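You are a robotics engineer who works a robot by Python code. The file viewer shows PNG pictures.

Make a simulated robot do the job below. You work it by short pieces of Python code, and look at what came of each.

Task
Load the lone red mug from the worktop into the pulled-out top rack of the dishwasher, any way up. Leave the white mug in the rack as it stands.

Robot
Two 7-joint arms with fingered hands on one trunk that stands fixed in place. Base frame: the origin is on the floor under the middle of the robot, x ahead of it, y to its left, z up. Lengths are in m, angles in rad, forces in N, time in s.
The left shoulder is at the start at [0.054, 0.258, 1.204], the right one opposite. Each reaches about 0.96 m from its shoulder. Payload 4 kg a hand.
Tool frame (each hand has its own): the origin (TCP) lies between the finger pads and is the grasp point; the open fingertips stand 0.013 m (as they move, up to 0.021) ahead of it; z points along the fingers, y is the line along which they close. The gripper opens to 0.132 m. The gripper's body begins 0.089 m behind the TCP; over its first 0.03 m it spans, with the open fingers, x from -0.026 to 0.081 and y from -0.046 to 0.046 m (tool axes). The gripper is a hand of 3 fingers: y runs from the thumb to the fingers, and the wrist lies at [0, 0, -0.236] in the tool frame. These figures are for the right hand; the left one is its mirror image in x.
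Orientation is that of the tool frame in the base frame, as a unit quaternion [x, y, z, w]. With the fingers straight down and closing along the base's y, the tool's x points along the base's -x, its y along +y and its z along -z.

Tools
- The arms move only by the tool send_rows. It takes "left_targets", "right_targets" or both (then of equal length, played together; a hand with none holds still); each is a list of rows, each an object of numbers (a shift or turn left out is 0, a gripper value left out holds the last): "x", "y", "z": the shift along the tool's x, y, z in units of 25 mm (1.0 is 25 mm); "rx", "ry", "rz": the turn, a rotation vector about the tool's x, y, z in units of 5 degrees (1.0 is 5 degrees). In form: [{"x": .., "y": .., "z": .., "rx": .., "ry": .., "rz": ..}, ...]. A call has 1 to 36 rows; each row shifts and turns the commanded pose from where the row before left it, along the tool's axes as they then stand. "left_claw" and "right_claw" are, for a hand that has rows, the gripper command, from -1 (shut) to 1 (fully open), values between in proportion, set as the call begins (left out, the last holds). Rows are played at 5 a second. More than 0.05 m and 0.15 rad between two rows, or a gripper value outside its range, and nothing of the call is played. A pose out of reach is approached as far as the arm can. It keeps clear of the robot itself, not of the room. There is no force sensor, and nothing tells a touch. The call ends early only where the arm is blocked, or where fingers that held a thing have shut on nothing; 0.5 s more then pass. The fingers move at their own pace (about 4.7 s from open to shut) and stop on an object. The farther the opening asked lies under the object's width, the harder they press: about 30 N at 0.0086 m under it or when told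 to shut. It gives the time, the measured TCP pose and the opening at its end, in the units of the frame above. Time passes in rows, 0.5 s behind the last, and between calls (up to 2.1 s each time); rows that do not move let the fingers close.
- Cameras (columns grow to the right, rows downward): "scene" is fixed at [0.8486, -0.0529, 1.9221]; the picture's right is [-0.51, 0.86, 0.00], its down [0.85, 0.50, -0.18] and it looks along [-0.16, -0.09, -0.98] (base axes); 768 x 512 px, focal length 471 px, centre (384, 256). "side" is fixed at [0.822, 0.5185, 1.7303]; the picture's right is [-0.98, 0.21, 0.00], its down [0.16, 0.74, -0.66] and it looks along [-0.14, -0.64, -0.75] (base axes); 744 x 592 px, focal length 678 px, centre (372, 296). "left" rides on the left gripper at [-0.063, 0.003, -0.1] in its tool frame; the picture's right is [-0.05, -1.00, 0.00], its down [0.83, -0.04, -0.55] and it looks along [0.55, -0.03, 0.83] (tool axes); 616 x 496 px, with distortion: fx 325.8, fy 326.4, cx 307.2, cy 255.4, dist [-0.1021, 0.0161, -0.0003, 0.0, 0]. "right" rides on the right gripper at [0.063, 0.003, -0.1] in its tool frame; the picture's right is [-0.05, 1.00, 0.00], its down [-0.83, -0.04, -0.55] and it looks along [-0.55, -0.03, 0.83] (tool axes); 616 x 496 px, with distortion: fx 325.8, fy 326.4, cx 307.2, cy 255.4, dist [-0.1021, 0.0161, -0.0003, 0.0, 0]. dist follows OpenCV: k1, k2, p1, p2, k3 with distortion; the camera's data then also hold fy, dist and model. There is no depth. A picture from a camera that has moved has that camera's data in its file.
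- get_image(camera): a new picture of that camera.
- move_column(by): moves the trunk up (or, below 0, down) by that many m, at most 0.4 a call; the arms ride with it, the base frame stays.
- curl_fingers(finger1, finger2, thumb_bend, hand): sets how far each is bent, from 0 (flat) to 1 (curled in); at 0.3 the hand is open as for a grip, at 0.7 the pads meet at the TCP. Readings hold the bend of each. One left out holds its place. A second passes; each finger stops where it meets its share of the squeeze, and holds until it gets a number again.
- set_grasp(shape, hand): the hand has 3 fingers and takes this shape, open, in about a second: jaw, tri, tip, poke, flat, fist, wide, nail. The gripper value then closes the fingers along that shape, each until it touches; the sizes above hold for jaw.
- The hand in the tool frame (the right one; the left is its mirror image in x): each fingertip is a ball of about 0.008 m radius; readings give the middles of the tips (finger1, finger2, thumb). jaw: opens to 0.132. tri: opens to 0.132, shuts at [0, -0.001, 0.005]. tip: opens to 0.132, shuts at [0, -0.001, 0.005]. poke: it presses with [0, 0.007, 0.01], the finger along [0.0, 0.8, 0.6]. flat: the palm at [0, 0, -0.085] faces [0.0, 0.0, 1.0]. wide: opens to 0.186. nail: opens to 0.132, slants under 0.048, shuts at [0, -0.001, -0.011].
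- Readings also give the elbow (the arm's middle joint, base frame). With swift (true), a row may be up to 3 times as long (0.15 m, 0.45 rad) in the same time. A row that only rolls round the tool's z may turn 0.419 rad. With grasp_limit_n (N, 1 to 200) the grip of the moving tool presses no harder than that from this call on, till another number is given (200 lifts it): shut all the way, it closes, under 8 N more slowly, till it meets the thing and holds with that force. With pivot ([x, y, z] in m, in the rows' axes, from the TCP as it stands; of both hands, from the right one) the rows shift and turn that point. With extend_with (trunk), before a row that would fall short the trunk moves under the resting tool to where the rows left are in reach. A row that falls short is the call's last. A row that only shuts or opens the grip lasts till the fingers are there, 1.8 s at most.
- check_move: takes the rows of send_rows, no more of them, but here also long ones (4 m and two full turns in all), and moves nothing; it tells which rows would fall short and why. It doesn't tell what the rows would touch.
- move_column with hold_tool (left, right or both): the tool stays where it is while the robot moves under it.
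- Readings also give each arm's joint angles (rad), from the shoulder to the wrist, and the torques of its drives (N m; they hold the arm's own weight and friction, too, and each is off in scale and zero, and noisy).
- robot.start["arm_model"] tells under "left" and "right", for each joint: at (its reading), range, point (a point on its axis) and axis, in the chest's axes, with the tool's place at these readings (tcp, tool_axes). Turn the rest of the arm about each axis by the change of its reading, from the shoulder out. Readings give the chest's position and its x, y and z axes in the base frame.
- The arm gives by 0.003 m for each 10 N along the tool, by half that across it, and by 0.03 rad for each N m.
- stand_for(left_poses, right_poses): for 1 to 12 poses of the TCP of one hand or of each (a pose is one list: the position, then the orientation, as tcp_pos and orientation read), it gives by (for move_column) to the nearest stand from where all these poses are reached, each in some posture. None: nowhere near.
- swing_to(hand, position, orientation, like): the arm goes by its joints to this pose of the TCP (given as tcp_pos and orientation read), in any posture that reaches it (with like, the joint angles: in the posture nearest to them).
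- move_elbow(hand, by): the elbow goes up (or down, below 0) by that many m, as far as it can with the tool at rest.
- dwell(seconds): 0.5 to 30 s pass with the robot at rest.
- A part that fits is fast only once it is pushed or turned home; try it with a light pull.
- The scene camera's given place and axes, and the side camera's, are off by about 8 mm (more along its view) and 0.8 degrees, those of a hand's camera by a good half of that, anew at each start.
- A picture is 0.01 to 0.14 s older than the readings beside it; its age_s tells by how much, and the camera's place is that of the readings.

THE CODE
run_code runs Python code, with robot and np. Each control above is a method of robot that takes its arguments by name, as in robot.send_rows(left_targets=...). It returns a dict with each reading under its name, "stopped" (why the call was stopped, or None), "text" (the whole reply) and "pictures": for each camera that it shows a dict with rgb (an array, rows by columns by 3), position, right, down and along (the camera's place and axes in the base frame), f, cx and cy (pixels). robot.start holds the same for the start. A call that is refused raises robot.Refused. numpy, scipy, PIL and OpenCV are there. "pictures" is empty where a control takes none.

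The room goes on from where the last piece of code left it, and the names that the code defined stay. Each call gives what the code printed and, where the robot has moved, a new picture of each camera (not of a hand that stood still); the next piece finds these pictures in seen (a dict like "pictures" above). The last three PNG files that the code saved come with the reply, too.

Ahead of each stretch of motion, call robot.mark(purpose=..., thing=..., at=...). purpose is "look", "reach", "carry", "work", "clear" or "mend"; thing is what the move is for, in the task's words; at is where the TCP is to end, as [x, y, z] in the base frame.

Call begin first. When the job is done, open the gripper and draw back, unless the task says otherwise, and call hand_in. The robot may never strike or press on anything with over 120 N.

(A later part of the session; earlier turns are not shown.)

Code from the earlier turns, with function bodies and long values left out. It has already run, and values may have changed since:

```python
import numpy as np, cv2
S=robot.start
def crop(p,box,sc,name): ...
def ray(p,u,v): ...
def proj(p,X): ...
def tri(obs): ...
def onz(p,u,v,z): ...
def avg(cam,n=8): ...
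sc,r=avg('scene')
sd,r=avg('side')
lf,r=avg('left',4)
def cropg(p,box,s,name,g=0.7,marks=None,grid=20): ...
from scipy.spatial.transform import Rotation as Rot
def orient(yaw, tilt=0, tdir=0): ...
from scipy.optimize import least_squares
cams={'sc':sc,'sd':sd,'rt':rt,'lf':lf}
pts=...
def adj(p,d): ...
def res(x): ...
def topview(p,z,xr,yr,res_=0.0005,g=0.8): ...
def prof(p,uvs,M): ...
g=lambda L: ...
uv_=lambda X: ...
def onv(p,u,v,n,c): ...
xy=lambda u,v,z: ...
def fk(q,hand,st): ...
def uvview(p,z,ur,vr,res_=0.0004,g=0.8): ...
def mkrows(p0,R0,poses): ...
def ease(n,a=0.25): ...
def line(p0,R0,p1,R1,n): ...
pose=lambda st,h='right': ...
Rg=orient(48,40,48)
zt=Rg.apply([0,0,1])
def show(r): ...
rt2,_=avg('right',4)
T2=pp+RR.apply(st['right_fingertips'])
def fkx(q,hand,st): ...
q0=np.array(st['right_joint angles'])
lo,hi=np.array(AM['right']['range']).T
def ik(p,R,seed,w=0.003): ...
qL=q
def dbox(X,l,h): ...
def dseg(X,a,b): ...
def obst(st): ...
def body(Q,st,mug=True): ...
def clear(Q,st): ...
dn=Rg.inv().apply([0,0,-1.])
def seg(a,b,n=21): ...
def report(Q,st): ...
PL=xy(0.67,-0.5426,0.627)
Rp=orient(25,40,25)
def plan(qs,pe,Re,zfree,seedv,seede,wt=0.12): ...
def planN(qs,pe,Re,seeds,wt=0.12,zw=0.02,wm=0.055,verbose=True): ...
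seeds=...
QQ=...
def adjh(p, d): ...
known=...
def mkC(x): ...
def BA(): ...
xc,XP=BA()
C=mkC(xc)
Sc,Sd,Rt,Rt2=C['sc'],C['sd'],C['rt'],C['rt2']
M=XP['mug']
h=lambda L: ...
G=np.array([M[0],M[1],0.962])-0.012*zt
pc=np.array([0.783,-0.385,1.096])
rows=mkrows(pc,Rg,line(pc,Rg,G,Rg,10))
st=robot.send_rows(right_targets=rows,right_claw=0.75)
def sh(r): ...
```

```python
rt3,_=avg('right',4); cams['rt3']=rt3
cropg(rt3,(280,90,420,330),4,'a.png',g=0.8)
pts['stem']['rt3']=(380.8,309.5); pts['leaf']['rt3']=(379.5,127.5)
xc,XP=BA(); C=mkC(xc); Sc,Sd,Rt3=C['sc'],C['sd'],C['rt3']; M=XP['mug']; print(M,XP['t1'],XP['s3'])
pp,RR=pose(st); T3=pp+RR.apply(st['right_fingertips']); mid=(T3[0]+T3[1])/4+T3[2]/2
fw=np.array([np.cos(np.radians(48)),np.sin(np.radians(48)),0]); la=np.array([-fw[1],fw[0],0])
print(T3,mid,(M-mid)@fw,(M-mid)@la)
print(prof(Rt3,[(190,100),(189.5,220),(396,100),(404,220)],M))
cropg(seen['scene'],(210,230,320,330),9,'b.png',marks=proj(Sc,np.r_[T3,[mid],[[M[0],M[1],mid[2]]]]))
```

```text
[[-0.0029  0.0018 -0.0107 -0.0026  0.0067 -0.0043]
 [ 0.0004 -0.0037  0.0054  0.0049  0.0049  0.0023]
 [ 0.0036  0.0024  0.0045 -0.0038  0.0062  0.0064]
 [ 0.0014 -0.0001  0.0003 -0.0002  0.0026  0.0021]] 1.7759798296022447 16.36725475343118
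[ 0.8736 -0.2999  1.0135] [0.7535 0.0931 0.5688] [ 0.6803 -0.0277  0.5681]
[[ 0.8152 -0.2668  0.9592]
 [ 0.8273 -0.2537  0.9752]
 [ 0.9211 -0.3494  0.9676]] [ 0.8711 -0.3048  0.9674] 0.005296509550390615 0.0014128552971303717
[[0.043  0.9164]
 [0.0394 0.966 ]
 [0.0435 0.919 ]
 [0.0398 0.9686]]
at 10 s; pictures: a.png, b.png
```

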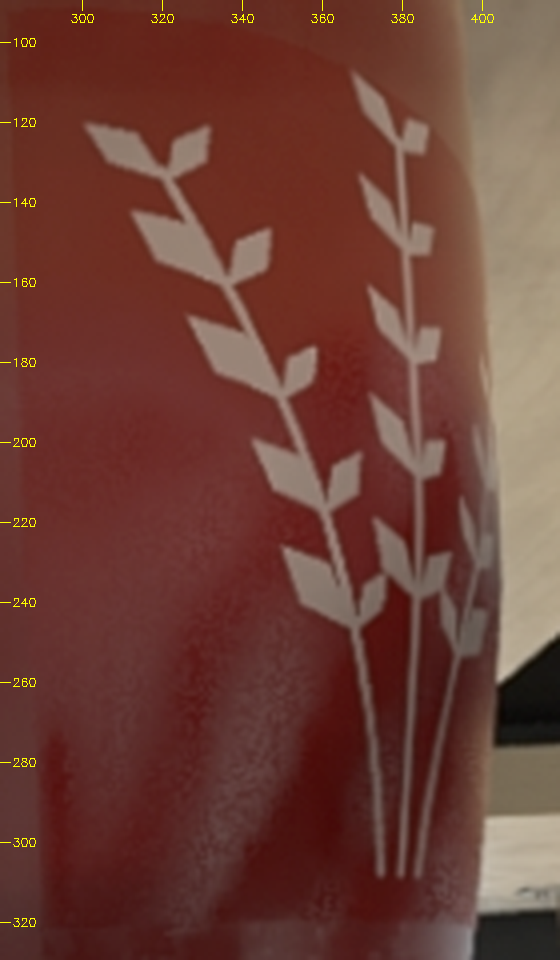

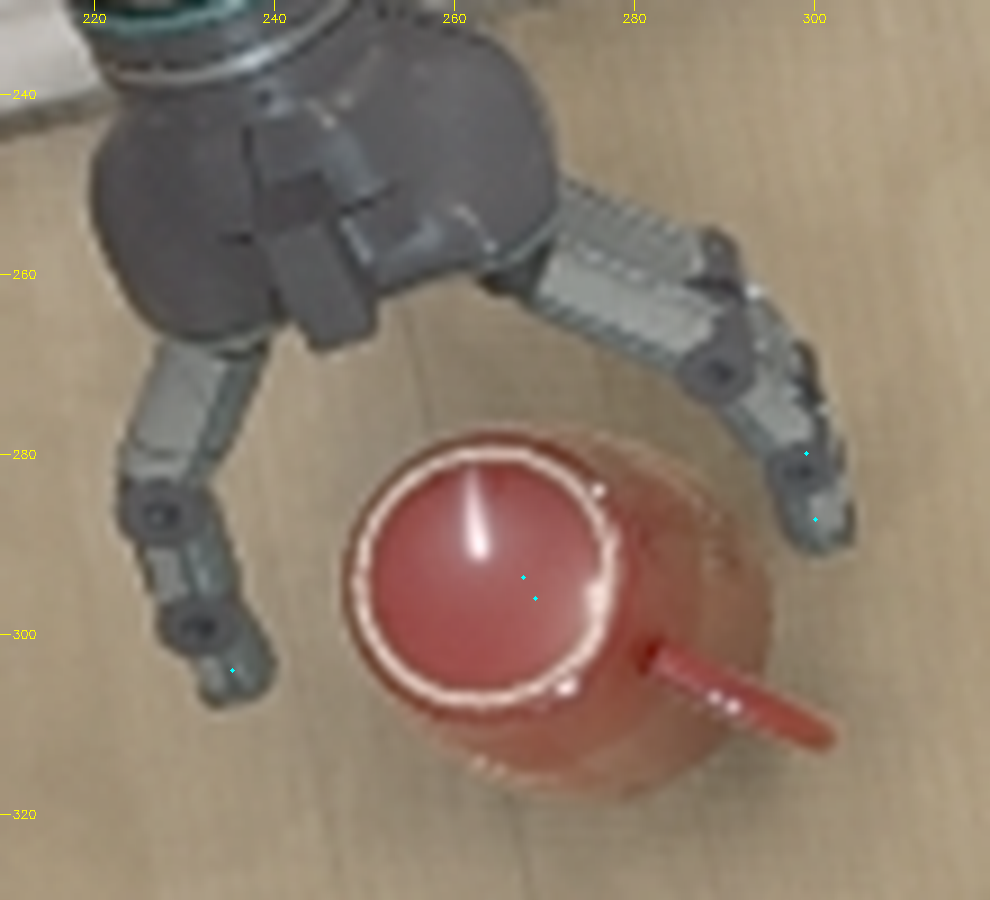

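```python
G2=G+0.0082*zt+0.0012*la
robot.mark(purpose="reach",thing="red mug",at=[float(x) for x in G2])
rows=mkrows(G,Rg,[(G+(G2-G)*0.6,Rg),(G2,Rg)])+[dict(x=0.0)]*8
st=robot.send_rows(right_targets=rows,right_claw=-1,grasp_limit_n=25)
sh(st); stG=st
```

```text
{'stopped': None, 'time_s': 12.9, 'left_tcp_pos': [0.4871, 0.048, 0.8872], 'right_tcp_pos': [0.8718, -0.2993, 0.9667], 'right_orientation': [-0.382, 0.858, 0.14, 0.314], 'right_opening': 0.0695, 'right_shape': 'jaw', 'right_bend': [0.5, 0.5, 0.48], 'right_fingertips': [[0.0117, 0.0409, 0.0047], [-0.0127, 0.041, 0.005], [-0.0001, -0.0464, 0.0037]], 'right_joint angles': [-0.412, 2.403, 0.922, 0.934, -0.595, 1.192, 0.738], 'right_joint torques': [21.74, 6.74, 6.11, -3.46, 0.87, -0.38, -0.07], 'right_elbow': [0.4, -0.4675, 1.0605], "right joints allow a turn about the tool's z of": [2.443, -3.84], 'chest position': [0.1439, 0.0, 0.9348]}
at 13 s; pictures: scene, right, side
```

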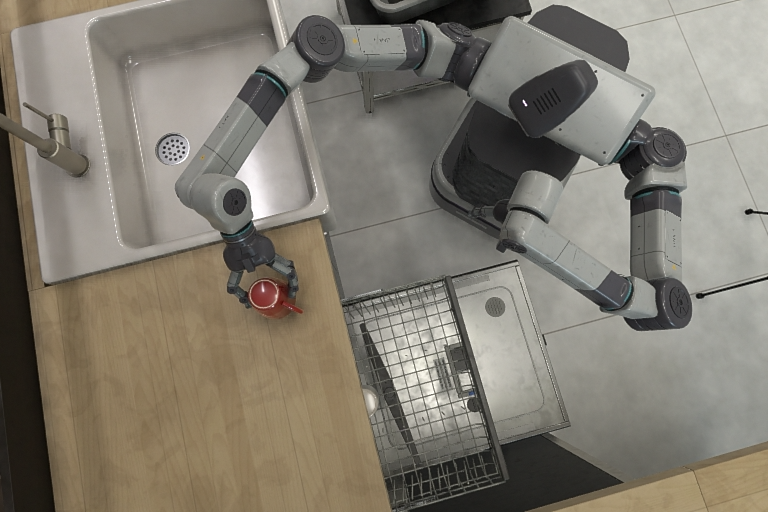

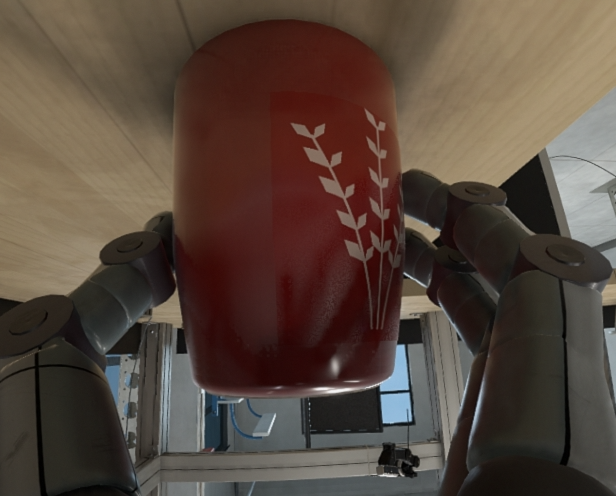

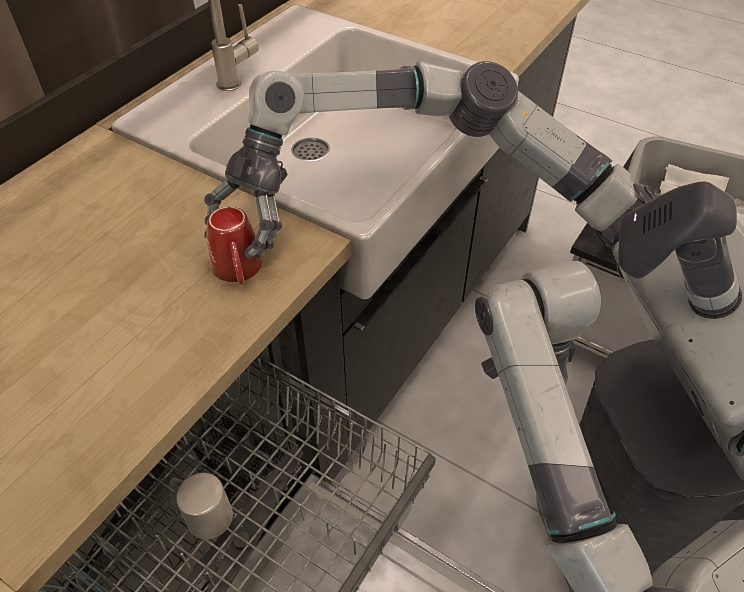

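```python
rtG,_=avg('right',4)
L1=G2+np.array([-0.03,0,0.09])
ps=[(G2+np.array([-0.03*s**2.5,0,0.09*s]),Rg) for s in ease(7,0.35)]
rows=mkrows(G2,Rg,ps)
print(robot.check_move(right_targets=rows)['text'])
robot.mark(purpose="carry",thing="red mug",at=[float(x) for x in PL])
st=robot.send_rows(right_targets=rows); sh(st)
```

```text
every row is in reach
right fingertips at the last pose, as now bent (base frame): [[0.807, -0.278, 1.044], [0.819, -0.264, 1.06], [0.877, -0.33, 1.053]]
{'stopped': None, 'time_s': 14.7, 'left_tcp_pos': [0.4871, 0.0479, 0.8872], 'right_tcp_pos': [0.8418, -0.3021, 1.0572], 'right_orientation': [-0.381, 0.858, 0.139, 0.314], 'right_opening': 0.0683, 'right_shape': 'jaw', 'right_bend': [0.5, 0.51, 0.48], 'right_fingertips': [[0.0117, 0.0409, 0.0047], [-0.0113, 0.0388, 0.0057], [0.0002, -0.0448, 0.004]], 'right_joint angles': [-0.281, 2.452, 0.899, 0.846, -0.565, 1.346, 0.777], 'right_joint torques': [22.37, 7.22, 6.61, -3.83, 1.6, -0.67, -0.05], 'right_elbow': [0.3858, -0.4536, 1.0975], "right joints allow a turn about the tool's z of": [2.269, -3.84], 'chest position': [0.1439, -0.0002, 0.9348]}
at 15 s; pictures: scene, right, side
```

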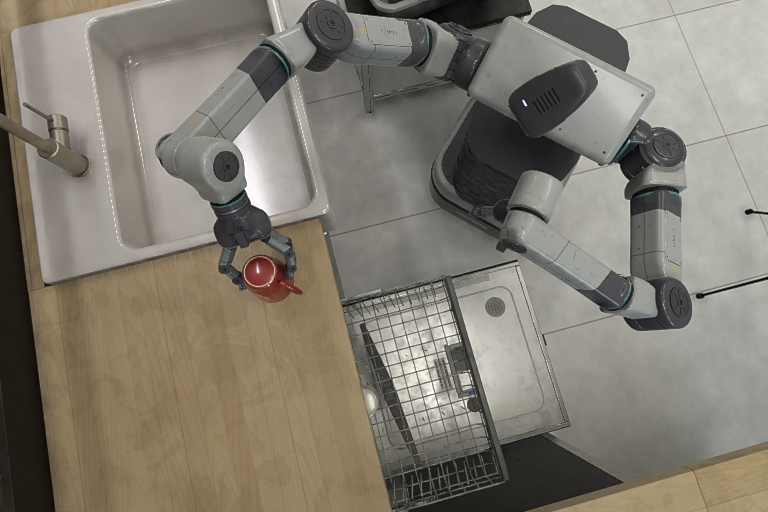

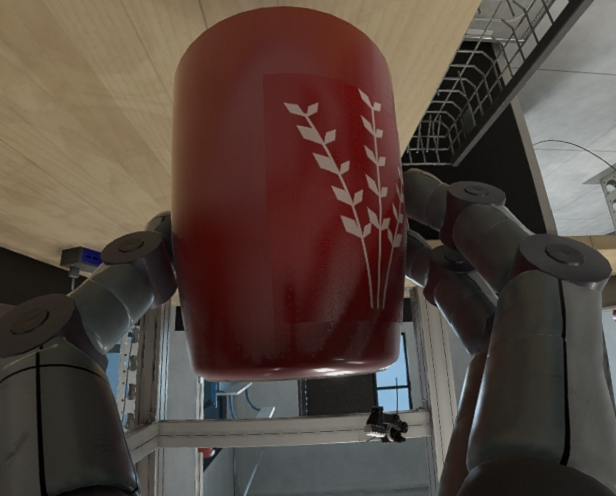

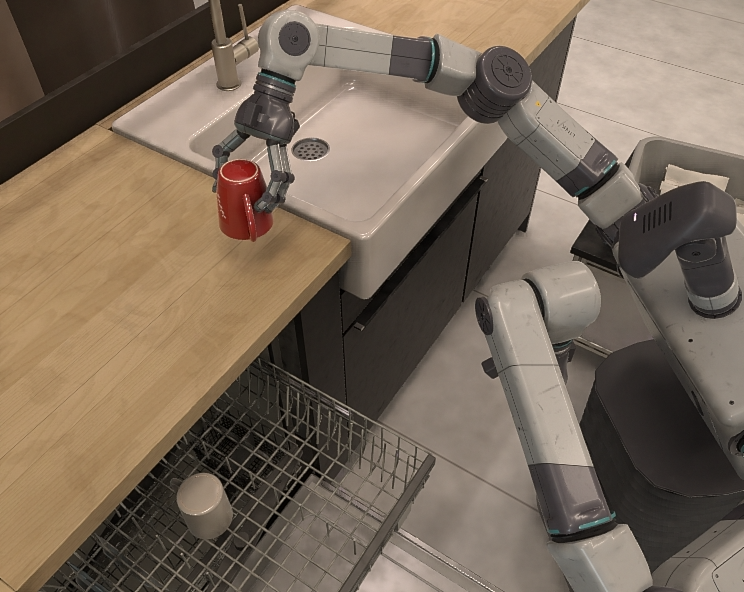

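```python
rtL,rr=avg('right',4); print(rr.keys())
gray=lambda p:cv2.cvtColor(p['rgb'],cv2.COLOR_RGB2GRAY)
Hh=np.array([0,0.0276,0.0577,0.0825,0.100,0.1035]);Rr=np.array([0.0428,0.0415,0.0394,0.0352,0.0313,0.029])
def hit(p,u,v,c):
    o,d=ray(p,u,v); t=np.linspace(0.03,0.2,3400); X=o+t[:,None]*d
    ins=np.linalg.norm(X[:,:2]-c[:2],axis=1)<np.interp(X[:,2]-c[2],Hh,Rr)
    return X[ins.argmax()]-c if ins.any() else None
c0=np.array([M[0],M[1],0.910])
mask=np.zeros((496,616),np.uint8); mask[100:315,295:393]=255
f3=cv2.goodFeaturesToTrack(gray(rt3),60,0.08,6,mask=mask)
X3=np.array([hit(Rt3,*(uv+.5),c0) for uv in f3[:,0]])
def track(a,b,f,guess):
    g,ok,_=cv2.calcOpticalFlowPyrLK(gray(a),gray(b),f,(f+guess).astype(np.float32),winSize=(19,19),maxLevel=1,flags=cv2.OPTFLOW_USE_INITIAL_FLOW); return g
def aff(src,dst,f):
    A_=cv2.getAffineTransform(np.float32(src),np.float32(dst)); return (f@A_[:,:2].T+A_[:,2])-f
fG=track(rt3,rtG,f3,aff([(380.8,309.5),(379.5,127.5),(322,134)],[(376.5,329),(377,130),(312,138)],f3))
fL=track(rtG,rtL,fG,aff([(376.5,329),(377,130),(312,138)],[(378,309),(372,110),(306,117)],fG))
fL0=track(rtL,seen['right'],fL,0); print('creep px',np.median(fL-fL0,axis=0))
def mugpose(p,f,x0):
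    q=adjh(p,xc[12:18])
    s=least_squares(lambda x:(proj(q,Rot.from_rotvec(x[3:]).apply(X3-[0,0,0.053])+x[:3])-(f[:,0]+.5)).ravel(),x0,loss='soft_l1',f_scale=0.5)
    return s.x,np.median(np.abs(s.fun))
for p,f,s_ in ((rtG,fG,stG),(rtL,fL,st)):
    pp,RR=pose(s_); x,e=mugpose(p,f,np.r_[pp,0,0,0]); R_=Rot.from_rotvec(x[3:])
    T=pp+RR.apply(s_['right_fingertips']); Tm=R_.inv().apply(T-x[:3])+[0,0,0.053]
    print(x[:3]-pp,np.degrees(x[3:]),e,'\n',np.c_[Tm@fw,Tm@la,Tm[:,2],np.linalg.norm(Tm[:,:2],axis=1)-np.interp(Tm[:,2],Hh,Rr)])
sdL,_=avg('side',4);scL,_=avg('scene',4)
cropg(sdL,(195,120,315,250),7,'a.png');cropg(scL,(205,215,315,315),8,'b.png')
```

```text
dict_keys(['stopped', 'text', 'taken', 'pictures'])
creep px [[-0.0073 -0.0436]]
[ 0.003   0.0007 -0.003 ] [ 0.3753 -0.157   0.4253] 0.27877871378085217 
 [[-0.0082  0.0427  0.0448  0.0032]
 [ 0.0107  0.0427  0.0602  0.005 ]
 [-0.0004 -0.0447  0.0533  0.005 ]]
[ 0.0024 -0.0017 -0.0073] [ 0.833  -2.2864  2.2046] 0.3817252667286084 
 [[-0.0046  0.0441  0.0502  0.0044]
 [ 0.014   0.041   0.0636  0.0049]
 [ 0.0005 -0.042   0.0563  0.0025]]
at 15 s; pictures: a.png, b.png
```

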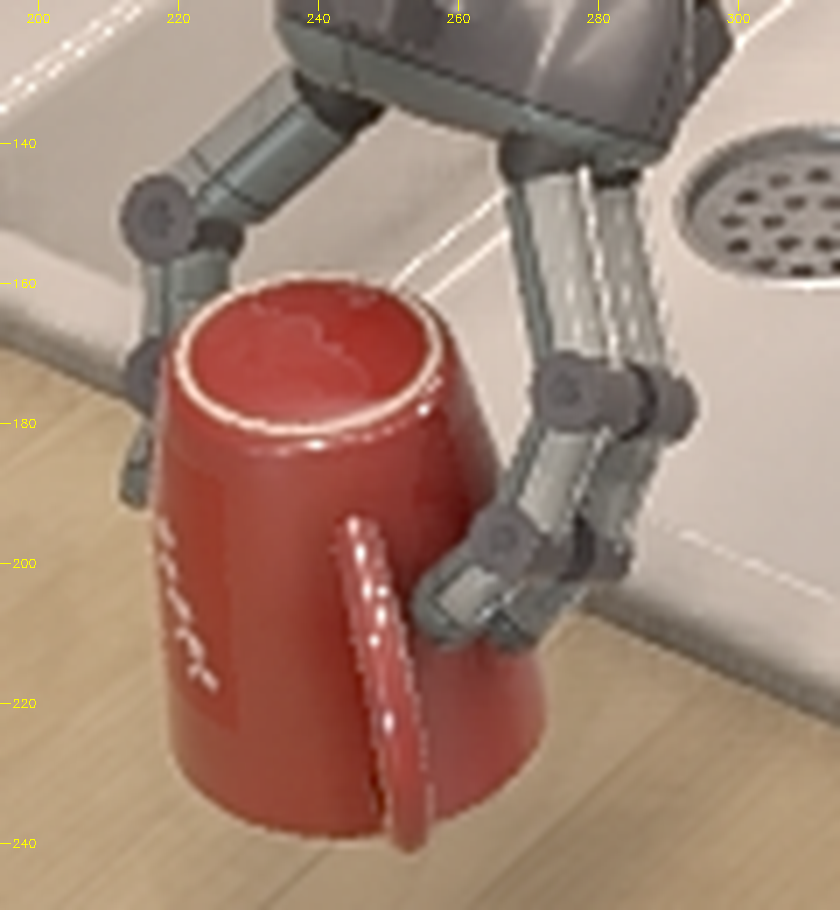

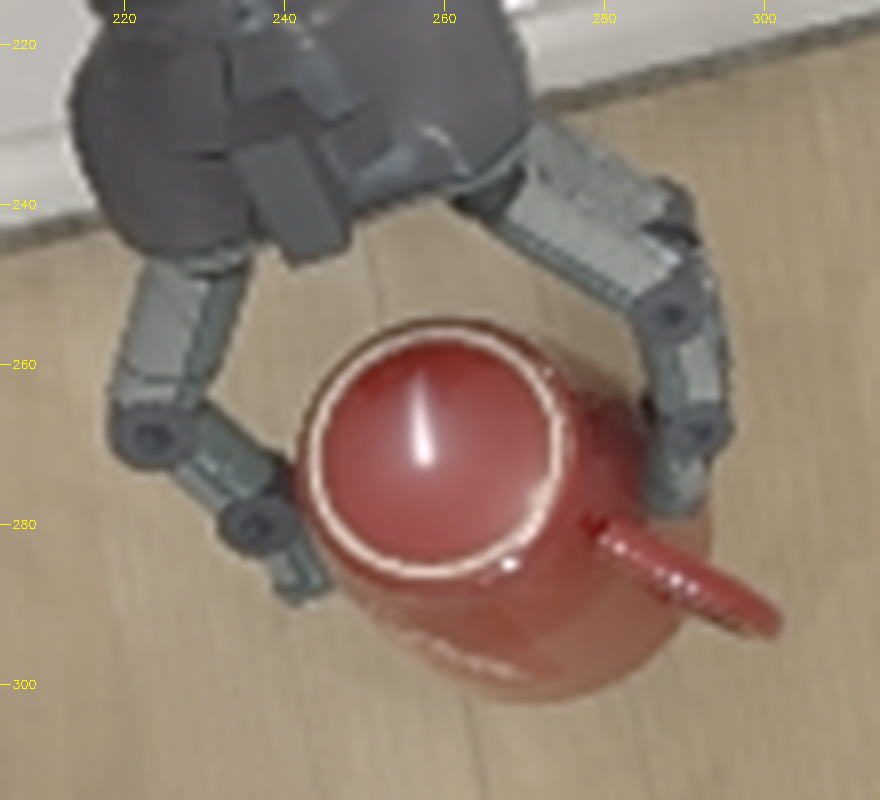

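```python
OB=obst(st)
qs=np.array(st['right_joint angles'])
print(fkx(qs,'right',st)[0],st['right_tcp_pos'])
QQ=planN(qs,np.array([PL[0],PL[1],0.92]),Rp,QQ,wt=0.2,wm=0.06)
```

```text
[[ 0.8363 -0.3     1.0608]] [0.8418, -0.3021, 1.0572]
cost 0.23
[ 0.18  1.87  0.86  1.59 -0.7   1.49  0.85]
 len 0.241 dev 0.021 sink 0.000 tilt 4 room 0.060 (part 15) self 0.197 (part 0)
   [[0.836, -0.3, 1.061], [0.781, -0.319, 1.069], [0.722, -0.328, 1.072], [0.662, -0.327, 1.07], [0.601, -0.318, 1.062]] [1. 1. 3. 3. 4.]
[ 2.84  1.62 -1.04  2.38 -1.36  1.67  2.19]
 len 0.186 dev 0.041 sink 0.002 tilt 21 room 0.054 (part 3) self 0.137 (part 12)
   [[0.601, -0.318, 1.062], [0.537, -0.342, 1.069], [0.491, -0.346, 1.06], [0.463, -0.327, 1.053], [0.443, -0.3, 1.055]] [ 4.  2.  4. 10. 21.]
[ 2.8  -0.05 -2.19  0.66 -0.77  1.11  1.73]
 len 0.582 dev 0.048 sink 0.008 tilt 21 room 0.037 (part 3) self 0.063 (part 2)
   [[0.443, -0.3, 1.055], [0.538, -0.205, 1.096], [0.656, -0.099, 1.085], [0.772, -0.004, 1.044], [0.857, 0.084, 1.042]] [21.  8. 13. 14.  1.]
at 15 s; pictures: none, as the robot has not moved
```

```python
def swing(q,off):
    tp,tR,_,_=fkx(q,'right',st)
    return robot.swing_to(hand='right',position=[float(x) for x in tp[0]+off],orientation=[float(x) for x in Rot.from_matrix(tR[0]).as_quat()],like=[float(x) for x in q])
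off=np.array([0.004,-0.002,-0.004])
robot.mark(purpose="carry",thing="red mug",at=[float(x) for x in PL])
try:
    st=swing(QQ[0],off); sh(st); print(np.array(st['right_joint angles'])-QQ[0])
except robot.Refused as e: print('refused',e)
```

```text
{'stopped': None, 'time_s': 16.5, 'left_tcp_pos': [0.4872, 0.0479, 0.8873], 'right_tcp_pos': [0.6047, -0.3208, 1.0582], 'right_orientation': [-0.484, 0.792, 0.202, 0.314], 'right_opening': 0.0682, 'right_shape': 'jaw', 'right_bend': [0.5, 0.51, 0.48], 'right_fingertips': [[0.0117, 0.0409, 0.0047], [-0.0113, 0.0388, 0.0057], [0.0002, -0.0448, 0.004]], 'right_joint angles': [0.215, 1.873, 0.819, 1.597, -0.691, 1.48, 0.853], 'right_joint torques': [11.23, 13.98, 8.6, -2.2, 1.52, -0.87, -0.05], 'right_elbow': [0.23, -0.576, 1.0277], 'chest position': [0.1435, -0.0006, 0.9343]}
[ 0.0351  0.0016 -0.0369  0.0103  0.0044 -0.0099 -0.0004]
at 17 s; pictures: scene, right, side
```

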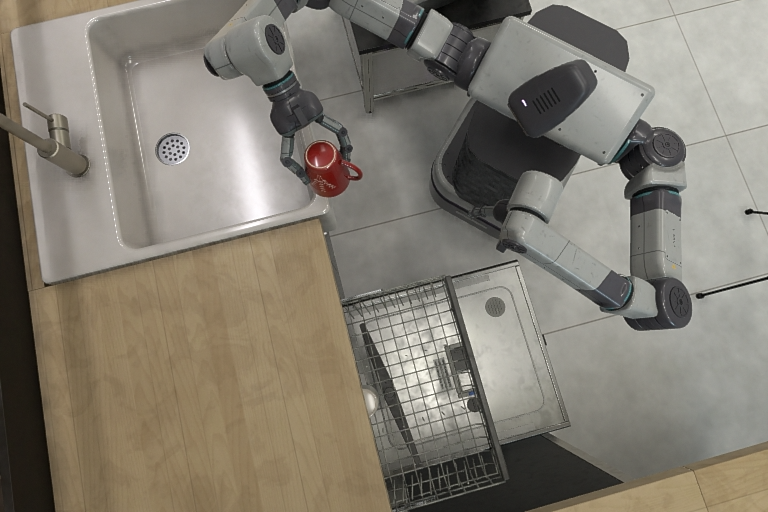

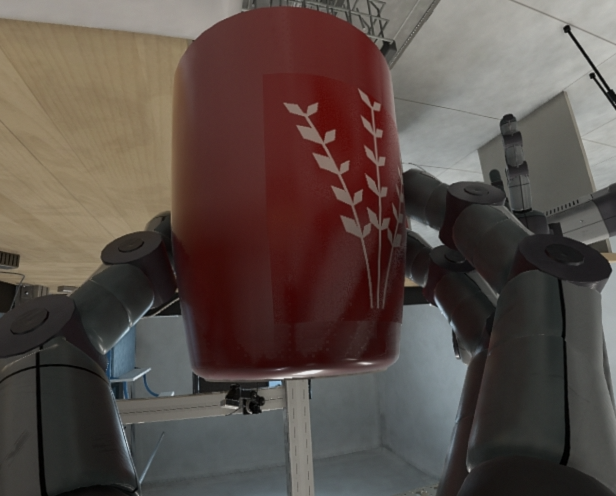

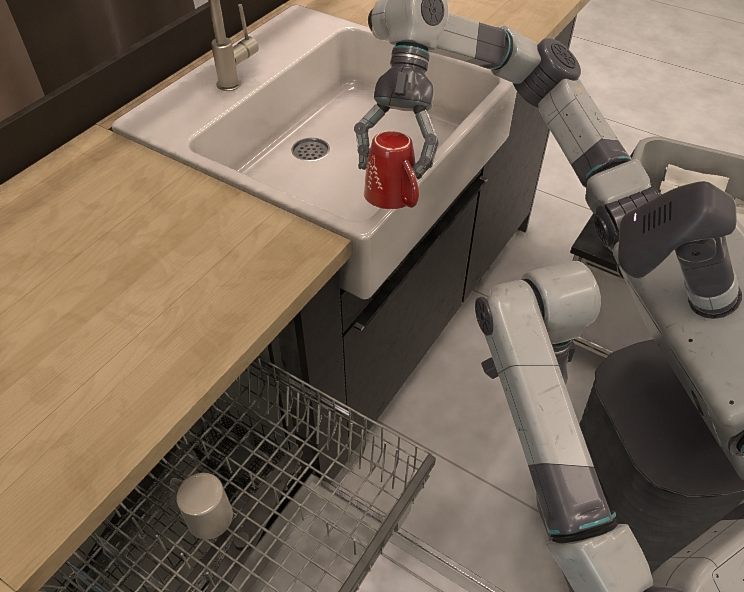

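```python
qs=np.array(st['right_joint angles']); report(seg(qs,QQ[1],41),st)
robot.mark(purpose="carry",thing="red mug",at=[float(x) for x in PL])
try:
    st=swing(QQ[1],np.array([0.002,-0.001,-0.002])); sh(st); qs=np.array(st['right_joint angles']); print(qs-QQ[1]); print(fkx(qs,'right',st)[0])
    OB=obst(st); report(seg(qs,QQ[2],41),st)
except robot.Refused as e: print('refused',e)
```

```text
len 0.184 dev 0.040 sink 0.003 tilt 21 room 0.054 (part 3) self 0.138 (part 12)
{'stopped': None, 'time_s': 20.6, 'left_tcp_pos': [0.4871, 0.0478, 0.8871], 'right_tcp_pos': [0.4436, -0.3, 1.0542], 'right_orientation': [-0.087, 0.862, -0.016, 0.5], 'right_opening': 0.0682, 'right_shape': 'jaw', 'right_bend': [0.5, 0.51, 0.48], 'right_fingertips': [[0.0117, 0.0409, 0.0047], [-0.0113, 0.0388, 0.0057], [0.0002, -0.0448, 0.004]], 'right_joint angles': [1.827, 2.332, -0.265, 2.419, -0.934, 1.059, 1.874], 'right_joint torques': [-2.9, 2.6, 2.65, -7.49, 0.16, -1.22, -0.13], 'right_elbow': [-0.04, -0.508, 1.0049], 'chest position': [0.1448, -0.0008, 0.9346]}
[-1.0101  0.7149  0.7735  0.0357  0.423  -0.6081 -0.3197]
[[ 0.4417 -0.2986  1.056 ]]
 len 0.708 dev 0.147 sink 0.026 tilt 46 room -0.016 (part 3) self 0.064 (part 2)
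at 21 s; pictures: scene, right, side
```

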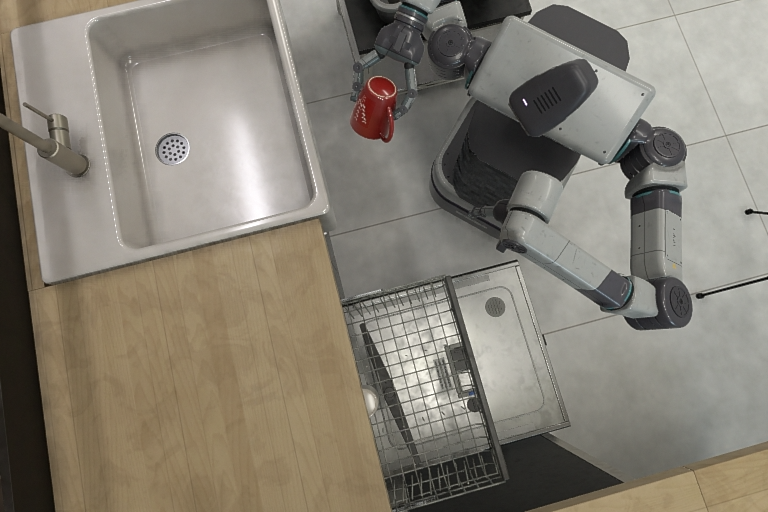

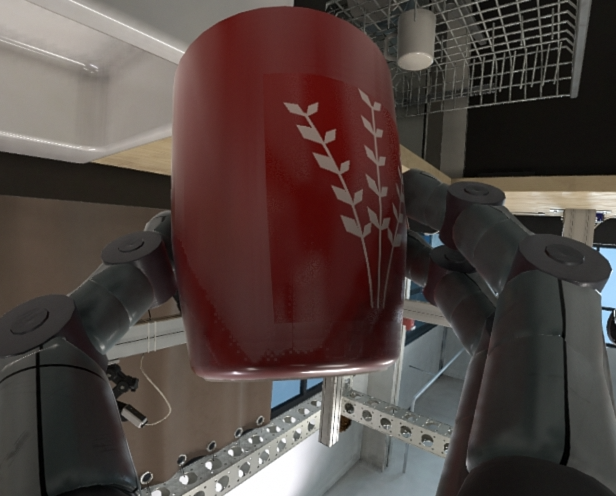

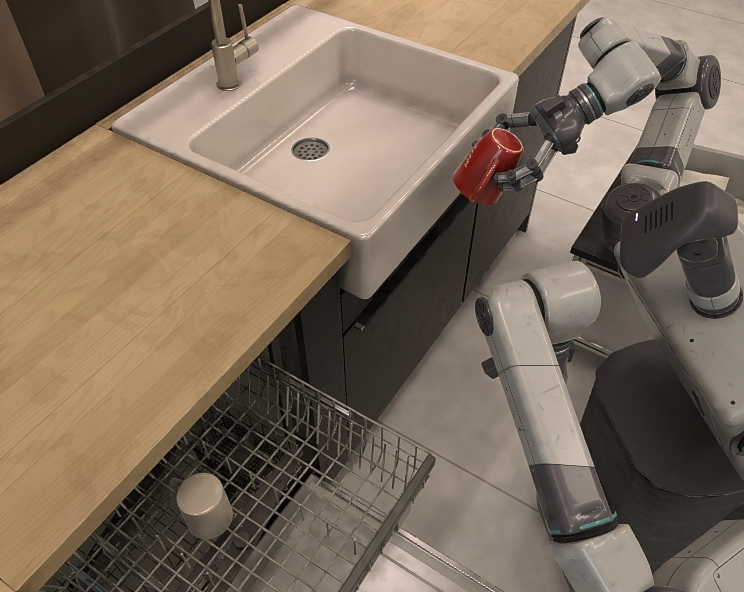

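```python
print(st['text'])
def jac(q,s_):
    tp,tR,J,A=fkx(q,'right',s_); return tp[0],tR[0],np.r_[np.cross(A[0],tp[0]-J[0]).T,A[0].T]
def sim(q,poses,s_,W=np.ones(7),sub=4):
    q=np.array(q,float); out=[q.copy()]; tp,tR,_=jac(q,s_); pa,Ra=tp,Rot.from_matrix(tR)
    for p,R in poses:
        w=(R*Ra.inv()).as_rotvec()
        for k in range(1,sub+1):
            pt=pa+(p-pa)*k/sub; Rt_=Rot.from_rotvec(w*k/sub)*Ra
            tp,tR,Jm=jac(q,s_); e=np.r_[pt-tp,(Rt_*Rot.from_matrix(tR).inv()).as_rotvec()]
            Jw=Jm/W; q=q+(Jw.T@np.linalg.solve(Jw@Jw.T+1e-6*np.eye(6),e))/W
        out.append(q.copy()); pa,Ra=p,R
    return np.array(out)
def val(qa,qb,s_):
    a=fkx(np.array(qa),'right',s_);b=fkx(np.array(qb),'right',s_)
    Q=sim(qa,line(a[0][0],Rot.from_matrix(a[1][0]),b[0][0],Rot.from_matrix(b[1][0]),20),s_)
    print(Q[-1]-qb, fkx(Q[-1],'right',s_)[2][0,3]-b[2][0,3])
val(S['right_joint angles'],[-1.051,2.344,0.829,0.836,-0.426,1.059,0.419],S)
val(q0,[-0.403,2.398,0.923,0.923,-0.597,1.21,0.733],st)
val([-0.412,2.403,0.922,0.934,-0.595,1.192,0.738],[-0.281,2.452,0.899,0.846,-0.565,1.346,0.777],st)
pp,RR=pose(st)
Q=sim(qs,line(pp,RR,np.array([PL[0],PL[1],1.02]),Rp,20),st)
room,me,tp,tR=clear(Q,st); El=fkx(Q,'right',st)[2][:,3]
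for i in range(0,21,2): print(Q[i].round(2),tp[i].round(2),uv_(El[i]).round(3),room[i].min().round(3),room[i].argmin(),me[i].min().round(3))
# swivel at rest
q=qs.copy(); n0=None
for i in range(61):
    tp_,tR_,Jm=jac(q,st); n=np.linalg.svd(Jm)[2][-1]
    n=n*np.sign(-n[1]) if n0 is None else n*np.sign(n@n0); n0=n
    if i%6==0: print(q.round(2),fkx(q,'right',st)[2][0,3])
    q=q+0.04*n
```

```text
time_s: 20.6
left_tcp_pos: [0.4871, 0.0478, 0.8871]
left_orientation: [0.001, 1.0, 0.0, -0.001]
left_opening: 0.1318
left_shape: jaw
left_bend: [0.3, 0.3, 0.3]
left_fingertips: [[-0.0119, 0.0738, 0.0048], [0.0119, 0.0746, 0.0048], [-0.0001, -0.0751, 0.0041]]
left_joint angles: [2.185, 0.457, -1.114, 1.868, -1.332, 2.016, -0.087]
left_joint torques: [15.18, -0.31, 10.01, -0.9, 0.52, 0.17, 0.0]
left_elbow: [0.4882, 0.3822, 0.9582]
right_tcp_pos: [0.4436, -0.3, 1.0542]
right_orientation: [-0.087, 0.862, -0.016, 0.5]
right_opening: 0.0682
right_shape: jaw
right_bend: [0.5, 0.51, 0.48]
right_fingertips: [[0.0117, 0.0409, 0.0047], [-0.0113, 0.0388, 0.0057], [0.0002, -0.0448, 0.004]]
right_joint angles: [1.827, 2.332, -0.265, 2.419, -0.934, 1.059, 1.874]
right_joint torques: [-2.9, 2.6, 2.65, -7.49, 0.16, -1.22, -0.13]
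right_elbow: [-0.04, -0.508, 1.0049]
trunk travel left (down, up): [-0.006, 0.456]
chest position: [0.1448, -0.0008, 0.9346]
chest axes: [[0.8627, 0.0006, -0.5058], [0.0, 1.0, 0.0011], [0.5058, -0.001, 0.8627]]
[-0.0042 -0.0016  0.0102 -0.0015 -0.0086  0.0019  0.0029] [ 0.     -0.0003 -0.0009]
[-0.0033 -0.0012  0.0074 -0.0009 -0.0059  0.0017  0.0019] [ 0.0002 -0.0002 -0.0007]
[-0.0114 -0.0042  0.0276 -0.0036 -0.0221  0.0062  0.0067] [ 0.0012 -0.0008 -0.0023]
[ 1.83  2.33 -0.26  2.42 -0.93  1.06  1.87] [ 0.44 -0.3   1.06] [-0.383 -0.337  1.007] 0.119 15 0.136
[ 1.68  2.33 -0.18  2.4  -0.94  1.    1.92] [ 0.46 -0.28  1.05] [-0.372 -0.346  1.038] 0.115 15 0.124
[ 1.39  2.38  0.01  2.36 -0.93  0.88  1.99] [ 0.5  -0.25  1.05] [-0.339 -0.356  1.101] 0.112 15 0.103
[ 1.07  2.5   0.2   2.26 -0.88  0.74  2.03] [ 0.55 -0.2   1.05] [-0.278 -0.367  1.169] 0.108 15 0.068
[ 0.81  2.62  0.33  2.12 -0.81  0.66  2.04] [ 0.6  -0.15  1.04] [-0.208 -0.382  1.213] 0.114 15 0.052
[ 0.59  2.73  0.43  1.96 -0.74  0.63  2.01] [ 0.65 -0.11  1.04] [-0.137 -0.4    1.235] 0.131 15 0.064
[ 0.39  2.83  0.52  1.76 -0.67  0.65  1.96] [ 0.7  -0.06  1.03] [-0.067 -0.419  1.239] 0.127 15 0.05
[ 0.2   2.94  0.58  1.53 -0.6   0.7   1.89] [ 0.75 -0.01  1.03] [ 0.002 -0.436  1.228] 0.124 15 0.037
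[ 0.01  3.06  0.63  1.24 -0.53  0.79  1.79] [0.8  0.03 1.02] [ 0.072 -0.447  1.201] 0.121 15 0.037
[-0.14  3.17  0.64  0.97 -0.46  0.89  1.71] [0.84 0.07 1.02] [ 0.128 -0.448  1.167] 0.118 15 0.06
[-0.23  3.23  0.64  0.8  -0.42  0.96  1.66] [0.86 0.08 1.02] [ 0.157 -0.446  1.145] 0.117 15 0.05
[ 1.83  2.33 -0.26  2.42 -0.93  1.06  1.87] [-0.0361 -0.5091  1.0074]
[ 1.85  2.18 -0.24  2.41 -1.04  1.17  1.97] [-0.0003 -0.5397  0.9928]
[ 1.88  2.03 -0.21  2.4  -1.14  1.3   2.05] [ 0.0417 -0.5652  0.9777]
[ 1.93  1.87 -0.21  2.39 -1.22  1.43  2.12] [ 0.0885 -0.584   0.963 ]
[ 2.02  1.72 -0.26  2.39 -1.3   1.56  2.17] [ 0.1343 -0.5944  0.9507]
[ 2.18  1.65 -0.39  2.38 -1.33  1.63  2.19] [ 0.1593 -0.597   0.9449]
[ 2.35  1.62 -0.56  2.38 -1.35  1.65  2.2 ] [ 0.1685 -0.5975  0.9428]
[ 2.53  1.61 -0.72  2.38 -1.35  1.67  2.2 ] [ 0.1732 -0.5977  0.9418]
[ 2.7   1.6  -0.89  2.38 -1.36  1.68  2.2 ] [ 0.1761 -0.5977  0.9412]
[ 2.87  1.6  -1.06  2.38 -1.36  1.68  2.21] [ 0.1781 -0.5977  0.9407]
[ 3.04  1.6  -1.23  2.38 -1.36  1.69  2.21] [ 0.1798 -0.5977  0.9404]
at 21 s; pictures: none, as the robot has not moved
```

```python
q=qs.copy(); n0=None; SW=[]
for i in range(58):
    tp_,tR_,Jm=jac(q,st); n=np.linalg.svd(Jm)[2][-1]
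    n=n*np.sign(-n[1]) if n0 is None else n*np.sign(n@n0); n0=n; SW.append(q.copy()); q=q+0.04*n
def summ(Q,full=False):
    room,me,tp,tR=clear(Q,st); El=fkx(Q,'right',st)[2][:,3]; tilt=np.degrees(np.arccos(np.clip(-(tR@dn)[:,2],-1,1)))
    i=room.min(1).argmin()
    print(Q[0,:3].round(2),'->',Q[-1].round(2),'room %.3f part %d'%(room.min(),room[i].argmin()),uv_(El[i]).round(2),'self %.3f lim %.2f tilt %.0f len %.2f'%(me.min(),min((Q-lo).min(),(hi-Q).min()),tilt.max(),np.linalg.norm(np.diff(tp,axis=0),axis=1).sum()))
    if full:
        for i in range(0,len(Q),full): print('  ',i,Q[i].round(2),tp[i].round(3),uv_(El[i]).round(3),room[i].min().round(3),room[i].argmin(),me[i].min().round(3),me[i].argmin(),tilt[i].round(0))
for k in (24,30,36,42,48,56):
    summ(sim(SW[k],line(pp,RR,np.array([PL[0],PL[1],1.02]),Rp,20),st))
summ(sim(SW[52],line(pp,RR,np.array([PL[0],PL[1],1.02]),Rp,20),st),2)
```

```text
[ 2.02  1.72 -0.26] -> [ 2.33 -0.04 -0.93  0.71 -2.1   1.48  1.81] room -0.029 part 3 [-0.1  -0.64  0.96] self 0.032 lim 0.11 tilt 21 len 0.57
[ 2.18  1.65 -0.39] -> [ 2.36 -0.03 -1.    0.7  -2.03  1.46  1.82] room -0.017 part 3 [-0.12 -0.64  0.97] self 0.032 lim 0.13 tilt 21 len 0.57
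[ 2.35  1.62 -0.56] -> [ 2.38 -0.01 -1.07  0.7  -1.95  1.43  1.83] room -0.003 part 3 [-0.14 -0.63  0.98] self 0.032 lim 0.13 tilt 21 len 0.57
[ 2.53  1.61 -0.72] -> [ 2.42 -0.   -1.17  0.69 -1.86  1.4   1.84] room 0.012 part 3 [-0.19 -0.61  0.99] self 0.032 lim 0.13 tilt 21 len 0.57
[ 2.7   1.6  -0.89] -> [ 2.46  0.01 -1.28  0.69 -1.75  1.36  1.84] room 0.025 part 3 [-0.2  -0.61  1.  ] self 0.032 lim 0.13 tilt 21 len 0.57
[ 2.92  1.6  -1.12] -> [ 2.51  0.02 -1.43  0.68 -1.6   1.31  1.85] room 0.037 part 3 [-0.24 -0.58  0.99] self 0.032 lim 0.04 tilt 21 len 0.57
[ 2.81  1.6  -1.  ] -> [ 2.49  0.02 -1.35  0.69 -1.68  1.34  1.84] room 0.031 part 3 [-0.24 -0.59  0.98] self 0.032 lim 0.13 tilt 21 len 0.57
   0 [ 2.81  1.6  -1.    2.38 -1.36  1.68  2.21] [ 0.442 -0.298  1.057] [-0.293 -0.55   0.941] 0.05 3 0.135 12 21.0
   2 [ 2.78  1.54 -1.03  2.37 -1.4   1.66  2.24] [ 0.461 -0.284  1.053] [-0.279 -0.562  0.954] 0.041 3 0.124 12 20.0
   4 [ 2.73  1.37 -1.09  2.32 -1.48  1.63  2.32] [ 0.499 -0.248  1.05 ] [-0.238 -0.587  0.985] 0.031 3 0.103 11 18.0
   6 [ 2.68  1.17 -1.17  2.21 -1.58  1.6   2.38] [ 0.55  -0.202  1.045] [-0.178 -0.61   1.015] 0.038 3 0.068 10 16.0
   8 [ 2.64  0.99 -1.24  2.07 -1.66  1.56  2.39] [ 0.6   -0.155  1.041] [-0.119 -0.621  1.035] 0.05 3 0.052 10 13.0
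   10 [ 2.6   0.82 -1.29  1.9  -1.7   1.51  2.36] [ 0.651 -0.108  1.037] [-0.06  -0.622  1.047] 0.061 3 0.064 10 10.0
   12 [ 2.57  0.65 -1.33  1.69 -1.72  1.46  2.3 ] [ 0.701 -0.061  1.033] [-0.003 -0.615  1.054] 0.07 3 0.05 12 8.0
   14 [ 2.53  0.48 -1.36  1.45 -1.72  1.41  2.21] [ 0.752 -0.014  1.029] [ 0.055 -0.598  1.056] 0.08 3 0.037 10 5.0
   16 [ 2.5   0.29 -1.37  1.15 -1.71  1.37  2.07] [0.802 0.032 1.024] [ 0.114 -0.568  1.055] 0.095 3 0.037 10 3.0
   18 [ 2.49  0.12 -1.36  0.86 -1.69  1.35  1.93] [0.84  0.068 1.021] [ 0.161 -0.533  1.053] 0.117 3 0.06 10 1.0
   20 [ 2.49  0.02 -1.35  0.69 -1.68  1.34  1.84] [0.858 0.084 1.02 ] [ 0.184 -0.508  1.052] 0.117 15 0.075 10 0.0
at 21 s; pictures: none, as the robot has not moved
```

```python
from scipy.special import comb
def bez(Cp,s):
    n=Cp.shape[-2]-1; B=np.array([comb(n,k)*s**k*(1-s)**(n-k) for k in range(n+1)]).T
    return np.einsum('sk,...kd->...sd',B,Cp)
def simB(q,path,s_):
    # path: (B,N,6) position and rotation vector relative to Rp
    B,N,_=path.shape; q=np.tile(q,(B,1)); out=[q.copy()]
    for i in range(N):
        Rt_=Rot.from_rotvec(path[:,i,3:])*Rp
        tp,tR,J,A=fkx(q,'right',s_); Jm=np.concatenate([np.cross(A,tp[:,None]-J),A],2).transpose(0,2,1)
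        e=np.c_[path[:,i,:3]-tp,(Rt_*Rot.from_matrix(tR).inv()).as_rotvec()]
        q=q+(Jm.transpose(0,2,1)@np.linalg.solve(Jm@Jm.transpose(0,2,1)+1e-6*np.eye(6),e[...,None]))[...,0]; out.append(q.copy())
    return np.stack(out,1)
def mkpath(x,q,N=48,ND=10):
    tp,tR,_,_=fkx(q,'right',st); a=np.r_[tp[0],(Rot.from_matrix(tR[0])*Rp.inv()).as_rotvec()]
    x=np.atleast_2d(x);B=len(x); e=np.array([PL[0],PL[1],0.80,0,0,0])
    Cp=np.concatenate([np.tile(a,(B,1,1)),x.reshape(B,-1,6),np.tile(e,(B,1,1))],1)
    pa=bez(Cp,np.arange(1,N+1)/N); d=np.tile(e,(B,ND,1)); d[:,:,2]=np.linspace(0.8,0.63,ND+1)[1:]
    return np.concatenate([pa,d],1)
def resB(x,q,wm=0.055):
    pa=mkpath(x,q); Q=simB(q,pa,st); B,N,_=Q.shape
    room,me,tp,tR=clear(Q.reshape(-1,7),st); f=lambda a:a.reshape(B,-1)
    return np.concatenate([f(np.diff(tp.reshape(B,N,3),axis=1))*3,f(np.diff(Q,axis=1))*0.3,f(np.diff(pa[:,:,3:],axis=1))*0.8,0.12*f(tR@dn-[0,0,-1]),
        8*f(np.maximum(0,wm-room)),8*f(np.maximum(0,0.065-me)),2*f(np.maximum(0,np.maximum(lo+0.08-Q,Q-hi+0.08)))],1)
def opt(q,x0,n=40):
    def J(x):
        R=resB(np.r_[[x],x+1e-5*np.eye(len(x))],q); return ((R[1:]-R[0])/1e-5).T
    s=least_squares(lambda x:resB(x,q)[0],x0,jac=J,max_nfev=n,x_scale=np.tile([.1,.1,.1,.4,.4,.4],len(x0)//6)); print('cost',round(s.cost,3)); return s.x
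import time;t0=time.time()
x0=np.array([[0.6,-0.25,1.08,0,-0.2,0],[0.8,-0.1,1.1,0,0,0],[0.86,0.08,1.05,0,0,0]]).ravel()
xA=opt(SW[52],x0); summ(simB(SW[52],mkpath(xA,SW[52]),st)[0],4); print(time.time()-t0)
x0=np.array([[0.5,-0.35,0.85,0,0,0.2],[0.65,-0.2,0.8,0,0,0.3],[0.78,0.0,0.8,0,0,0]]).ravel()
xB=opt(qs,x0); summ(simB(qs,mkpath(xB,qs),st)[0],4)
```

```text
cost 0.217
[ 2.81  1.6  -1.  ] -> [ 2.21  0.11 -2.01  1.05 -1.7   0.66  2.27] room 0.041 part 3 [-0.27 -0.57  0.97] self 0.063 lim 0.12 tilt 22 len 1.10
   0 [ 2.81  1.6  -1.    2.38 -1.36  1.68  2.21] [ 0.442 -0.298  1.057] [-0.293 -0.55   0.941] 0.05 3 0.135 12 21.0
   4 [ 2.84  1.35 -0.97  2.12 -1.13  1.73  1.95] [ 0.413 -0.244  1.126] [-0.24  -0.582  0.998] 0.044 3 0.089 15 17.0
   8 [ 2.77  1.16 -1.02  1.89 -1.    1.71  1.76] [ 0.438 -0.204  1.156] [-0.186 -0.601  1.029] 0.054 3 0.065 15 9.0
   12 [ 2.66  1.   -1.09  1.68 -0.93  1.69  1.61] [ 0.497 -0.169  1.159] [-0.127 -0.617  1.039] 0.056 3 0.079 15 4.0
   16 [ 2.56  0.83 -1.16  1.45 -0.9   1.68  1.48] [ 0.574 -0.133  1.144] [-0.061 -0.625  1.04 ] 0.054 3 0.075 15 12.0
   20 [ 2.5   0.63 -1.24  1.17 -0.9   1.67  1.38] [ 0.657 -0.092  1.118] [ 0.01  -0.618  1.04 ] 0.056 3 0.065 15 19.0
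   24 [ 2.47  0.42 -1.32  0.86 -0.93  1.65  1.29] [ 0.736 -0.045  1.087] [ 0.08  -0.594  1.041] 0.069 3 0.097 15 22.0
   28 [ 2.46  0.19 -1.39  0.55 -0.98  1.59  1.22] [0.802 0.005 1.052] [ 0.145 -0.553  1.043] 0.096 3 0.139 1 20.0
   32 [ 2.45 -0.02 -1.48  0.3  -1.04  1.48  1.2 ] [0.85  0.055 1.016] [ 0.196 -0.502  1.038] 0.106 15 0.104 1 16.0
   36 [ 2.43 -0.11 -1.56  0.3  -1.14  1.31  1.31] [0.878 0.099 0.976] [ 0.217 -0.478  1.028] 0.099 15 0.089 2 9.0
   40 [ 2.43 -0.09 -1.67  0.51 -1.28  1.13  1.57] [0.886 0.126 0.93 ] [ 0.214 -0.486  1.023] 0.105 15 0.096 2 2.0
   44 [ 2.44 -0.01 -1.79  0.78 -1.42  1.01  1.88] [0.878 0.126 0.873] [ 0.198 -0.508  1.024] 0.11 15 0.089 10 3.0
   48 [ 2.42  0.16 -1.87  1.08 -1.52  0.89  2.13] [0.857 0.084 0.8  ] [ 0.159 -0.553  1.014] 0.076 3 0.089 10 0.0
   52 [ 2.34  0.15 -1.93  1.1  -1.59  0.79  2.19] [0.858 0.084 0.732] [ 0.166 -0.556  0.988] 0.057 5 0.105 10 0.0
   56 [ 2.26  0.12 -1.99  1.07 -1.66  0.7   2.25] [0.858 0.084 0.664] [ 0.176 -0.554  0.958] 0.048 5 0.141 10 0.0
1.6492760181427002
cost 0.233
[ 1.83  2.33 -0.26] -> [ 1.41 -0.02 -0.63  1.17 -2.78  1.22  1.75] room 0.031 part 3 [-0.27 -0.57  0.93] self 0.065 lim 0.04 tilt 21 len 0.89
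   0 [ 1.83  2.33 -0.26  2.42 -0.93  1.06  1.87] [ 0.442 -0.299  1.056] [-0.383 -0.337  1.007] 0.119 15 0.136 12 21.0
   4 [ 1.71  2.18 -0.39  2.37 -0.94  1.09  1.68] [ 0.474 -0.297  1.006] [-0.37  -0.398  1.014] 0.075 15 0.16 12 11.0
   8 [ 1.6   2.08 -0.48  2.39 -1.02  1.01  1.63] [ 0.502 -0.281  0.95 ] [-0.356 -0.436  1.015] 0.054 15 0.173 10 7.0
   12 [ 1.43  2.   -0.48  2.44 -1.19  0.86  1.7 ] [ 0.529 -0.254  0.895] [-0.336 -0.473  1.017] 0.055 15 0.162 15 7.0
   16 [ 1.12  1.82 -0.28  2.46 -1.51  0.81  1.95] [ 0.557 -0.222  0.848] [-0.3   -0.53   0.998] 0.058 15 0.144 14 9.0
   20 [ 0.85  0.72  0.07  2.47 -2.16  1.63  1.76] [ 0.585 -0.184  0.808] [-0.137 -0.545  0.687] 0.049 5 0.123 14 11.0
   24 [ 0.9   0.65 -0.13  2.4  -2.34  1.56  1.79] [ 0.618 -0.144  0.78 ] [-0.106 -0.541  0.674] 0.055 5 0.105 12 11.0
   28 [ 1.01  0.54 -0.29  2.29 -2.46  1.56  1.81] [ 0.653 -0.105  0.765] [-0.058 -0.541  0.669] 0.057 5 0.088 11 10.0
   32 [ 1.13  0.42 -0.4   2.12 -2.53  1.59  1.81] [ 0.691 -0.067  0.762] [-0.001 -0.541  0.675] 0.057 5 0.067 10 8.0
   36 [ 1.27  0.3  -0.46  1.91 -2.56  1.63  1.8 ] [ 0.732 -0.03   0.769] [ 0.059 -0.539  0.695] 0.056 7 0.072 10 4.0
   40 [ 1.42  0.17 -0.5   1.67 -2.58  1.64  1.78] [0.774 0.006 0.781] [ 0.114 -0.533  0.727] 0.055 6 0.069 10 2.0
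   44 [ 1.55  0.05 -0.52  1.42 -2.63  1.61  1.75] [0.817 0.044 0.793] [ 0.162 -0.521  0.764] 0.066 5 0.076 10 2.0
   48 [ 1.66 -0.07 -0.54  1.19 -2.72  1.5   1.76] [0.858 0.084 0.8  ] [ 0.198 -0.501  0.797] 0.091 5 0.09 10 0.0
   52 [ 1.54 -0.04 -0.58  1.21 -2.74  1.4   1.76] [0.858 0.084 0.732] [ 0.181 -0.496  0.761] 0.084 9 0.105 10 0.0
   56 [ 1.45 -0.02 -0.61  1.19 -2.77  1.29  1.76] [0.858 0.084 0.664] [ 0.166 -0.488  0.733] 0.083 9 0.137 6 0.0
at 21 s; pictures: none, as the robot has not moved
```

```python
robot.mark(purpose="carry",thing="red mug",at=[float(x) for x in PL])
try:
    st=robot.move_elbow(hand='right',by=-0.067); print(st['text']); qs=np.array(st['right_joint angles'])
except robot.Refused as e: print('refused',e)
```

```text
time_s: 22.2
left_tcp_pos: [0.4872, 0.0477, 0.8872]
left_orientation: [0.001, 1.0, 0.0, -0.001]
left_opening: 0.1318
left_shape: jaw
left_bend: [0.3, 0.3, 0.3]
left_fingertips: [[-0.0119, 0.0738, 0.0048], [0.0119, 0.0746, 0.0048], [-0.0001, -0.0751, 0.0041]]
left_joint angles: [2.185, 0.459, -1.114, 1.871, -1.332, 2.016, -0.087]
left_joint torques: [14.48, 0.25, 9.49, -0.78, 0.49, 0.06, -0.04]
left_elbow: [0.4865, 0.3801, 0.9613]
right_tcp_pos: [0.4437, -0.3006, 1.0532]
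right_orientation: [-0.086, 0.86, -0.013, 0.503]
right_opening: 0.0682
right_shape: jaw
right_bend: [0.5, 0.51, 0.48]
right_fingertips: [[0.0117, 0.0409, 0.0047], [-0.0113, 0.0388, 0.0057], [0.0002, -0.0448, 0.004]]
right_joint angles: [2.129, 1.712, -0.356, 2.389, -1.3, 1.571, 2.169]
right_joint torques: [1.78, -0.33, 3.03, -5.45, -0.59, -1.01, 0.0]
right_elbow: [0.1361, -0.597, 0.9472]
trunk travel left (down, up): [-0.006, 0.456]
chest position: [0.1452, -0.0012, 0.935]
chest axes: [[0.8627, 0.0006, -0.5057], [0.0001, 1.0, 0.0015], [0.5057, -0.0013, 0.8627]]
at 22 s; pictures: scene, side
```

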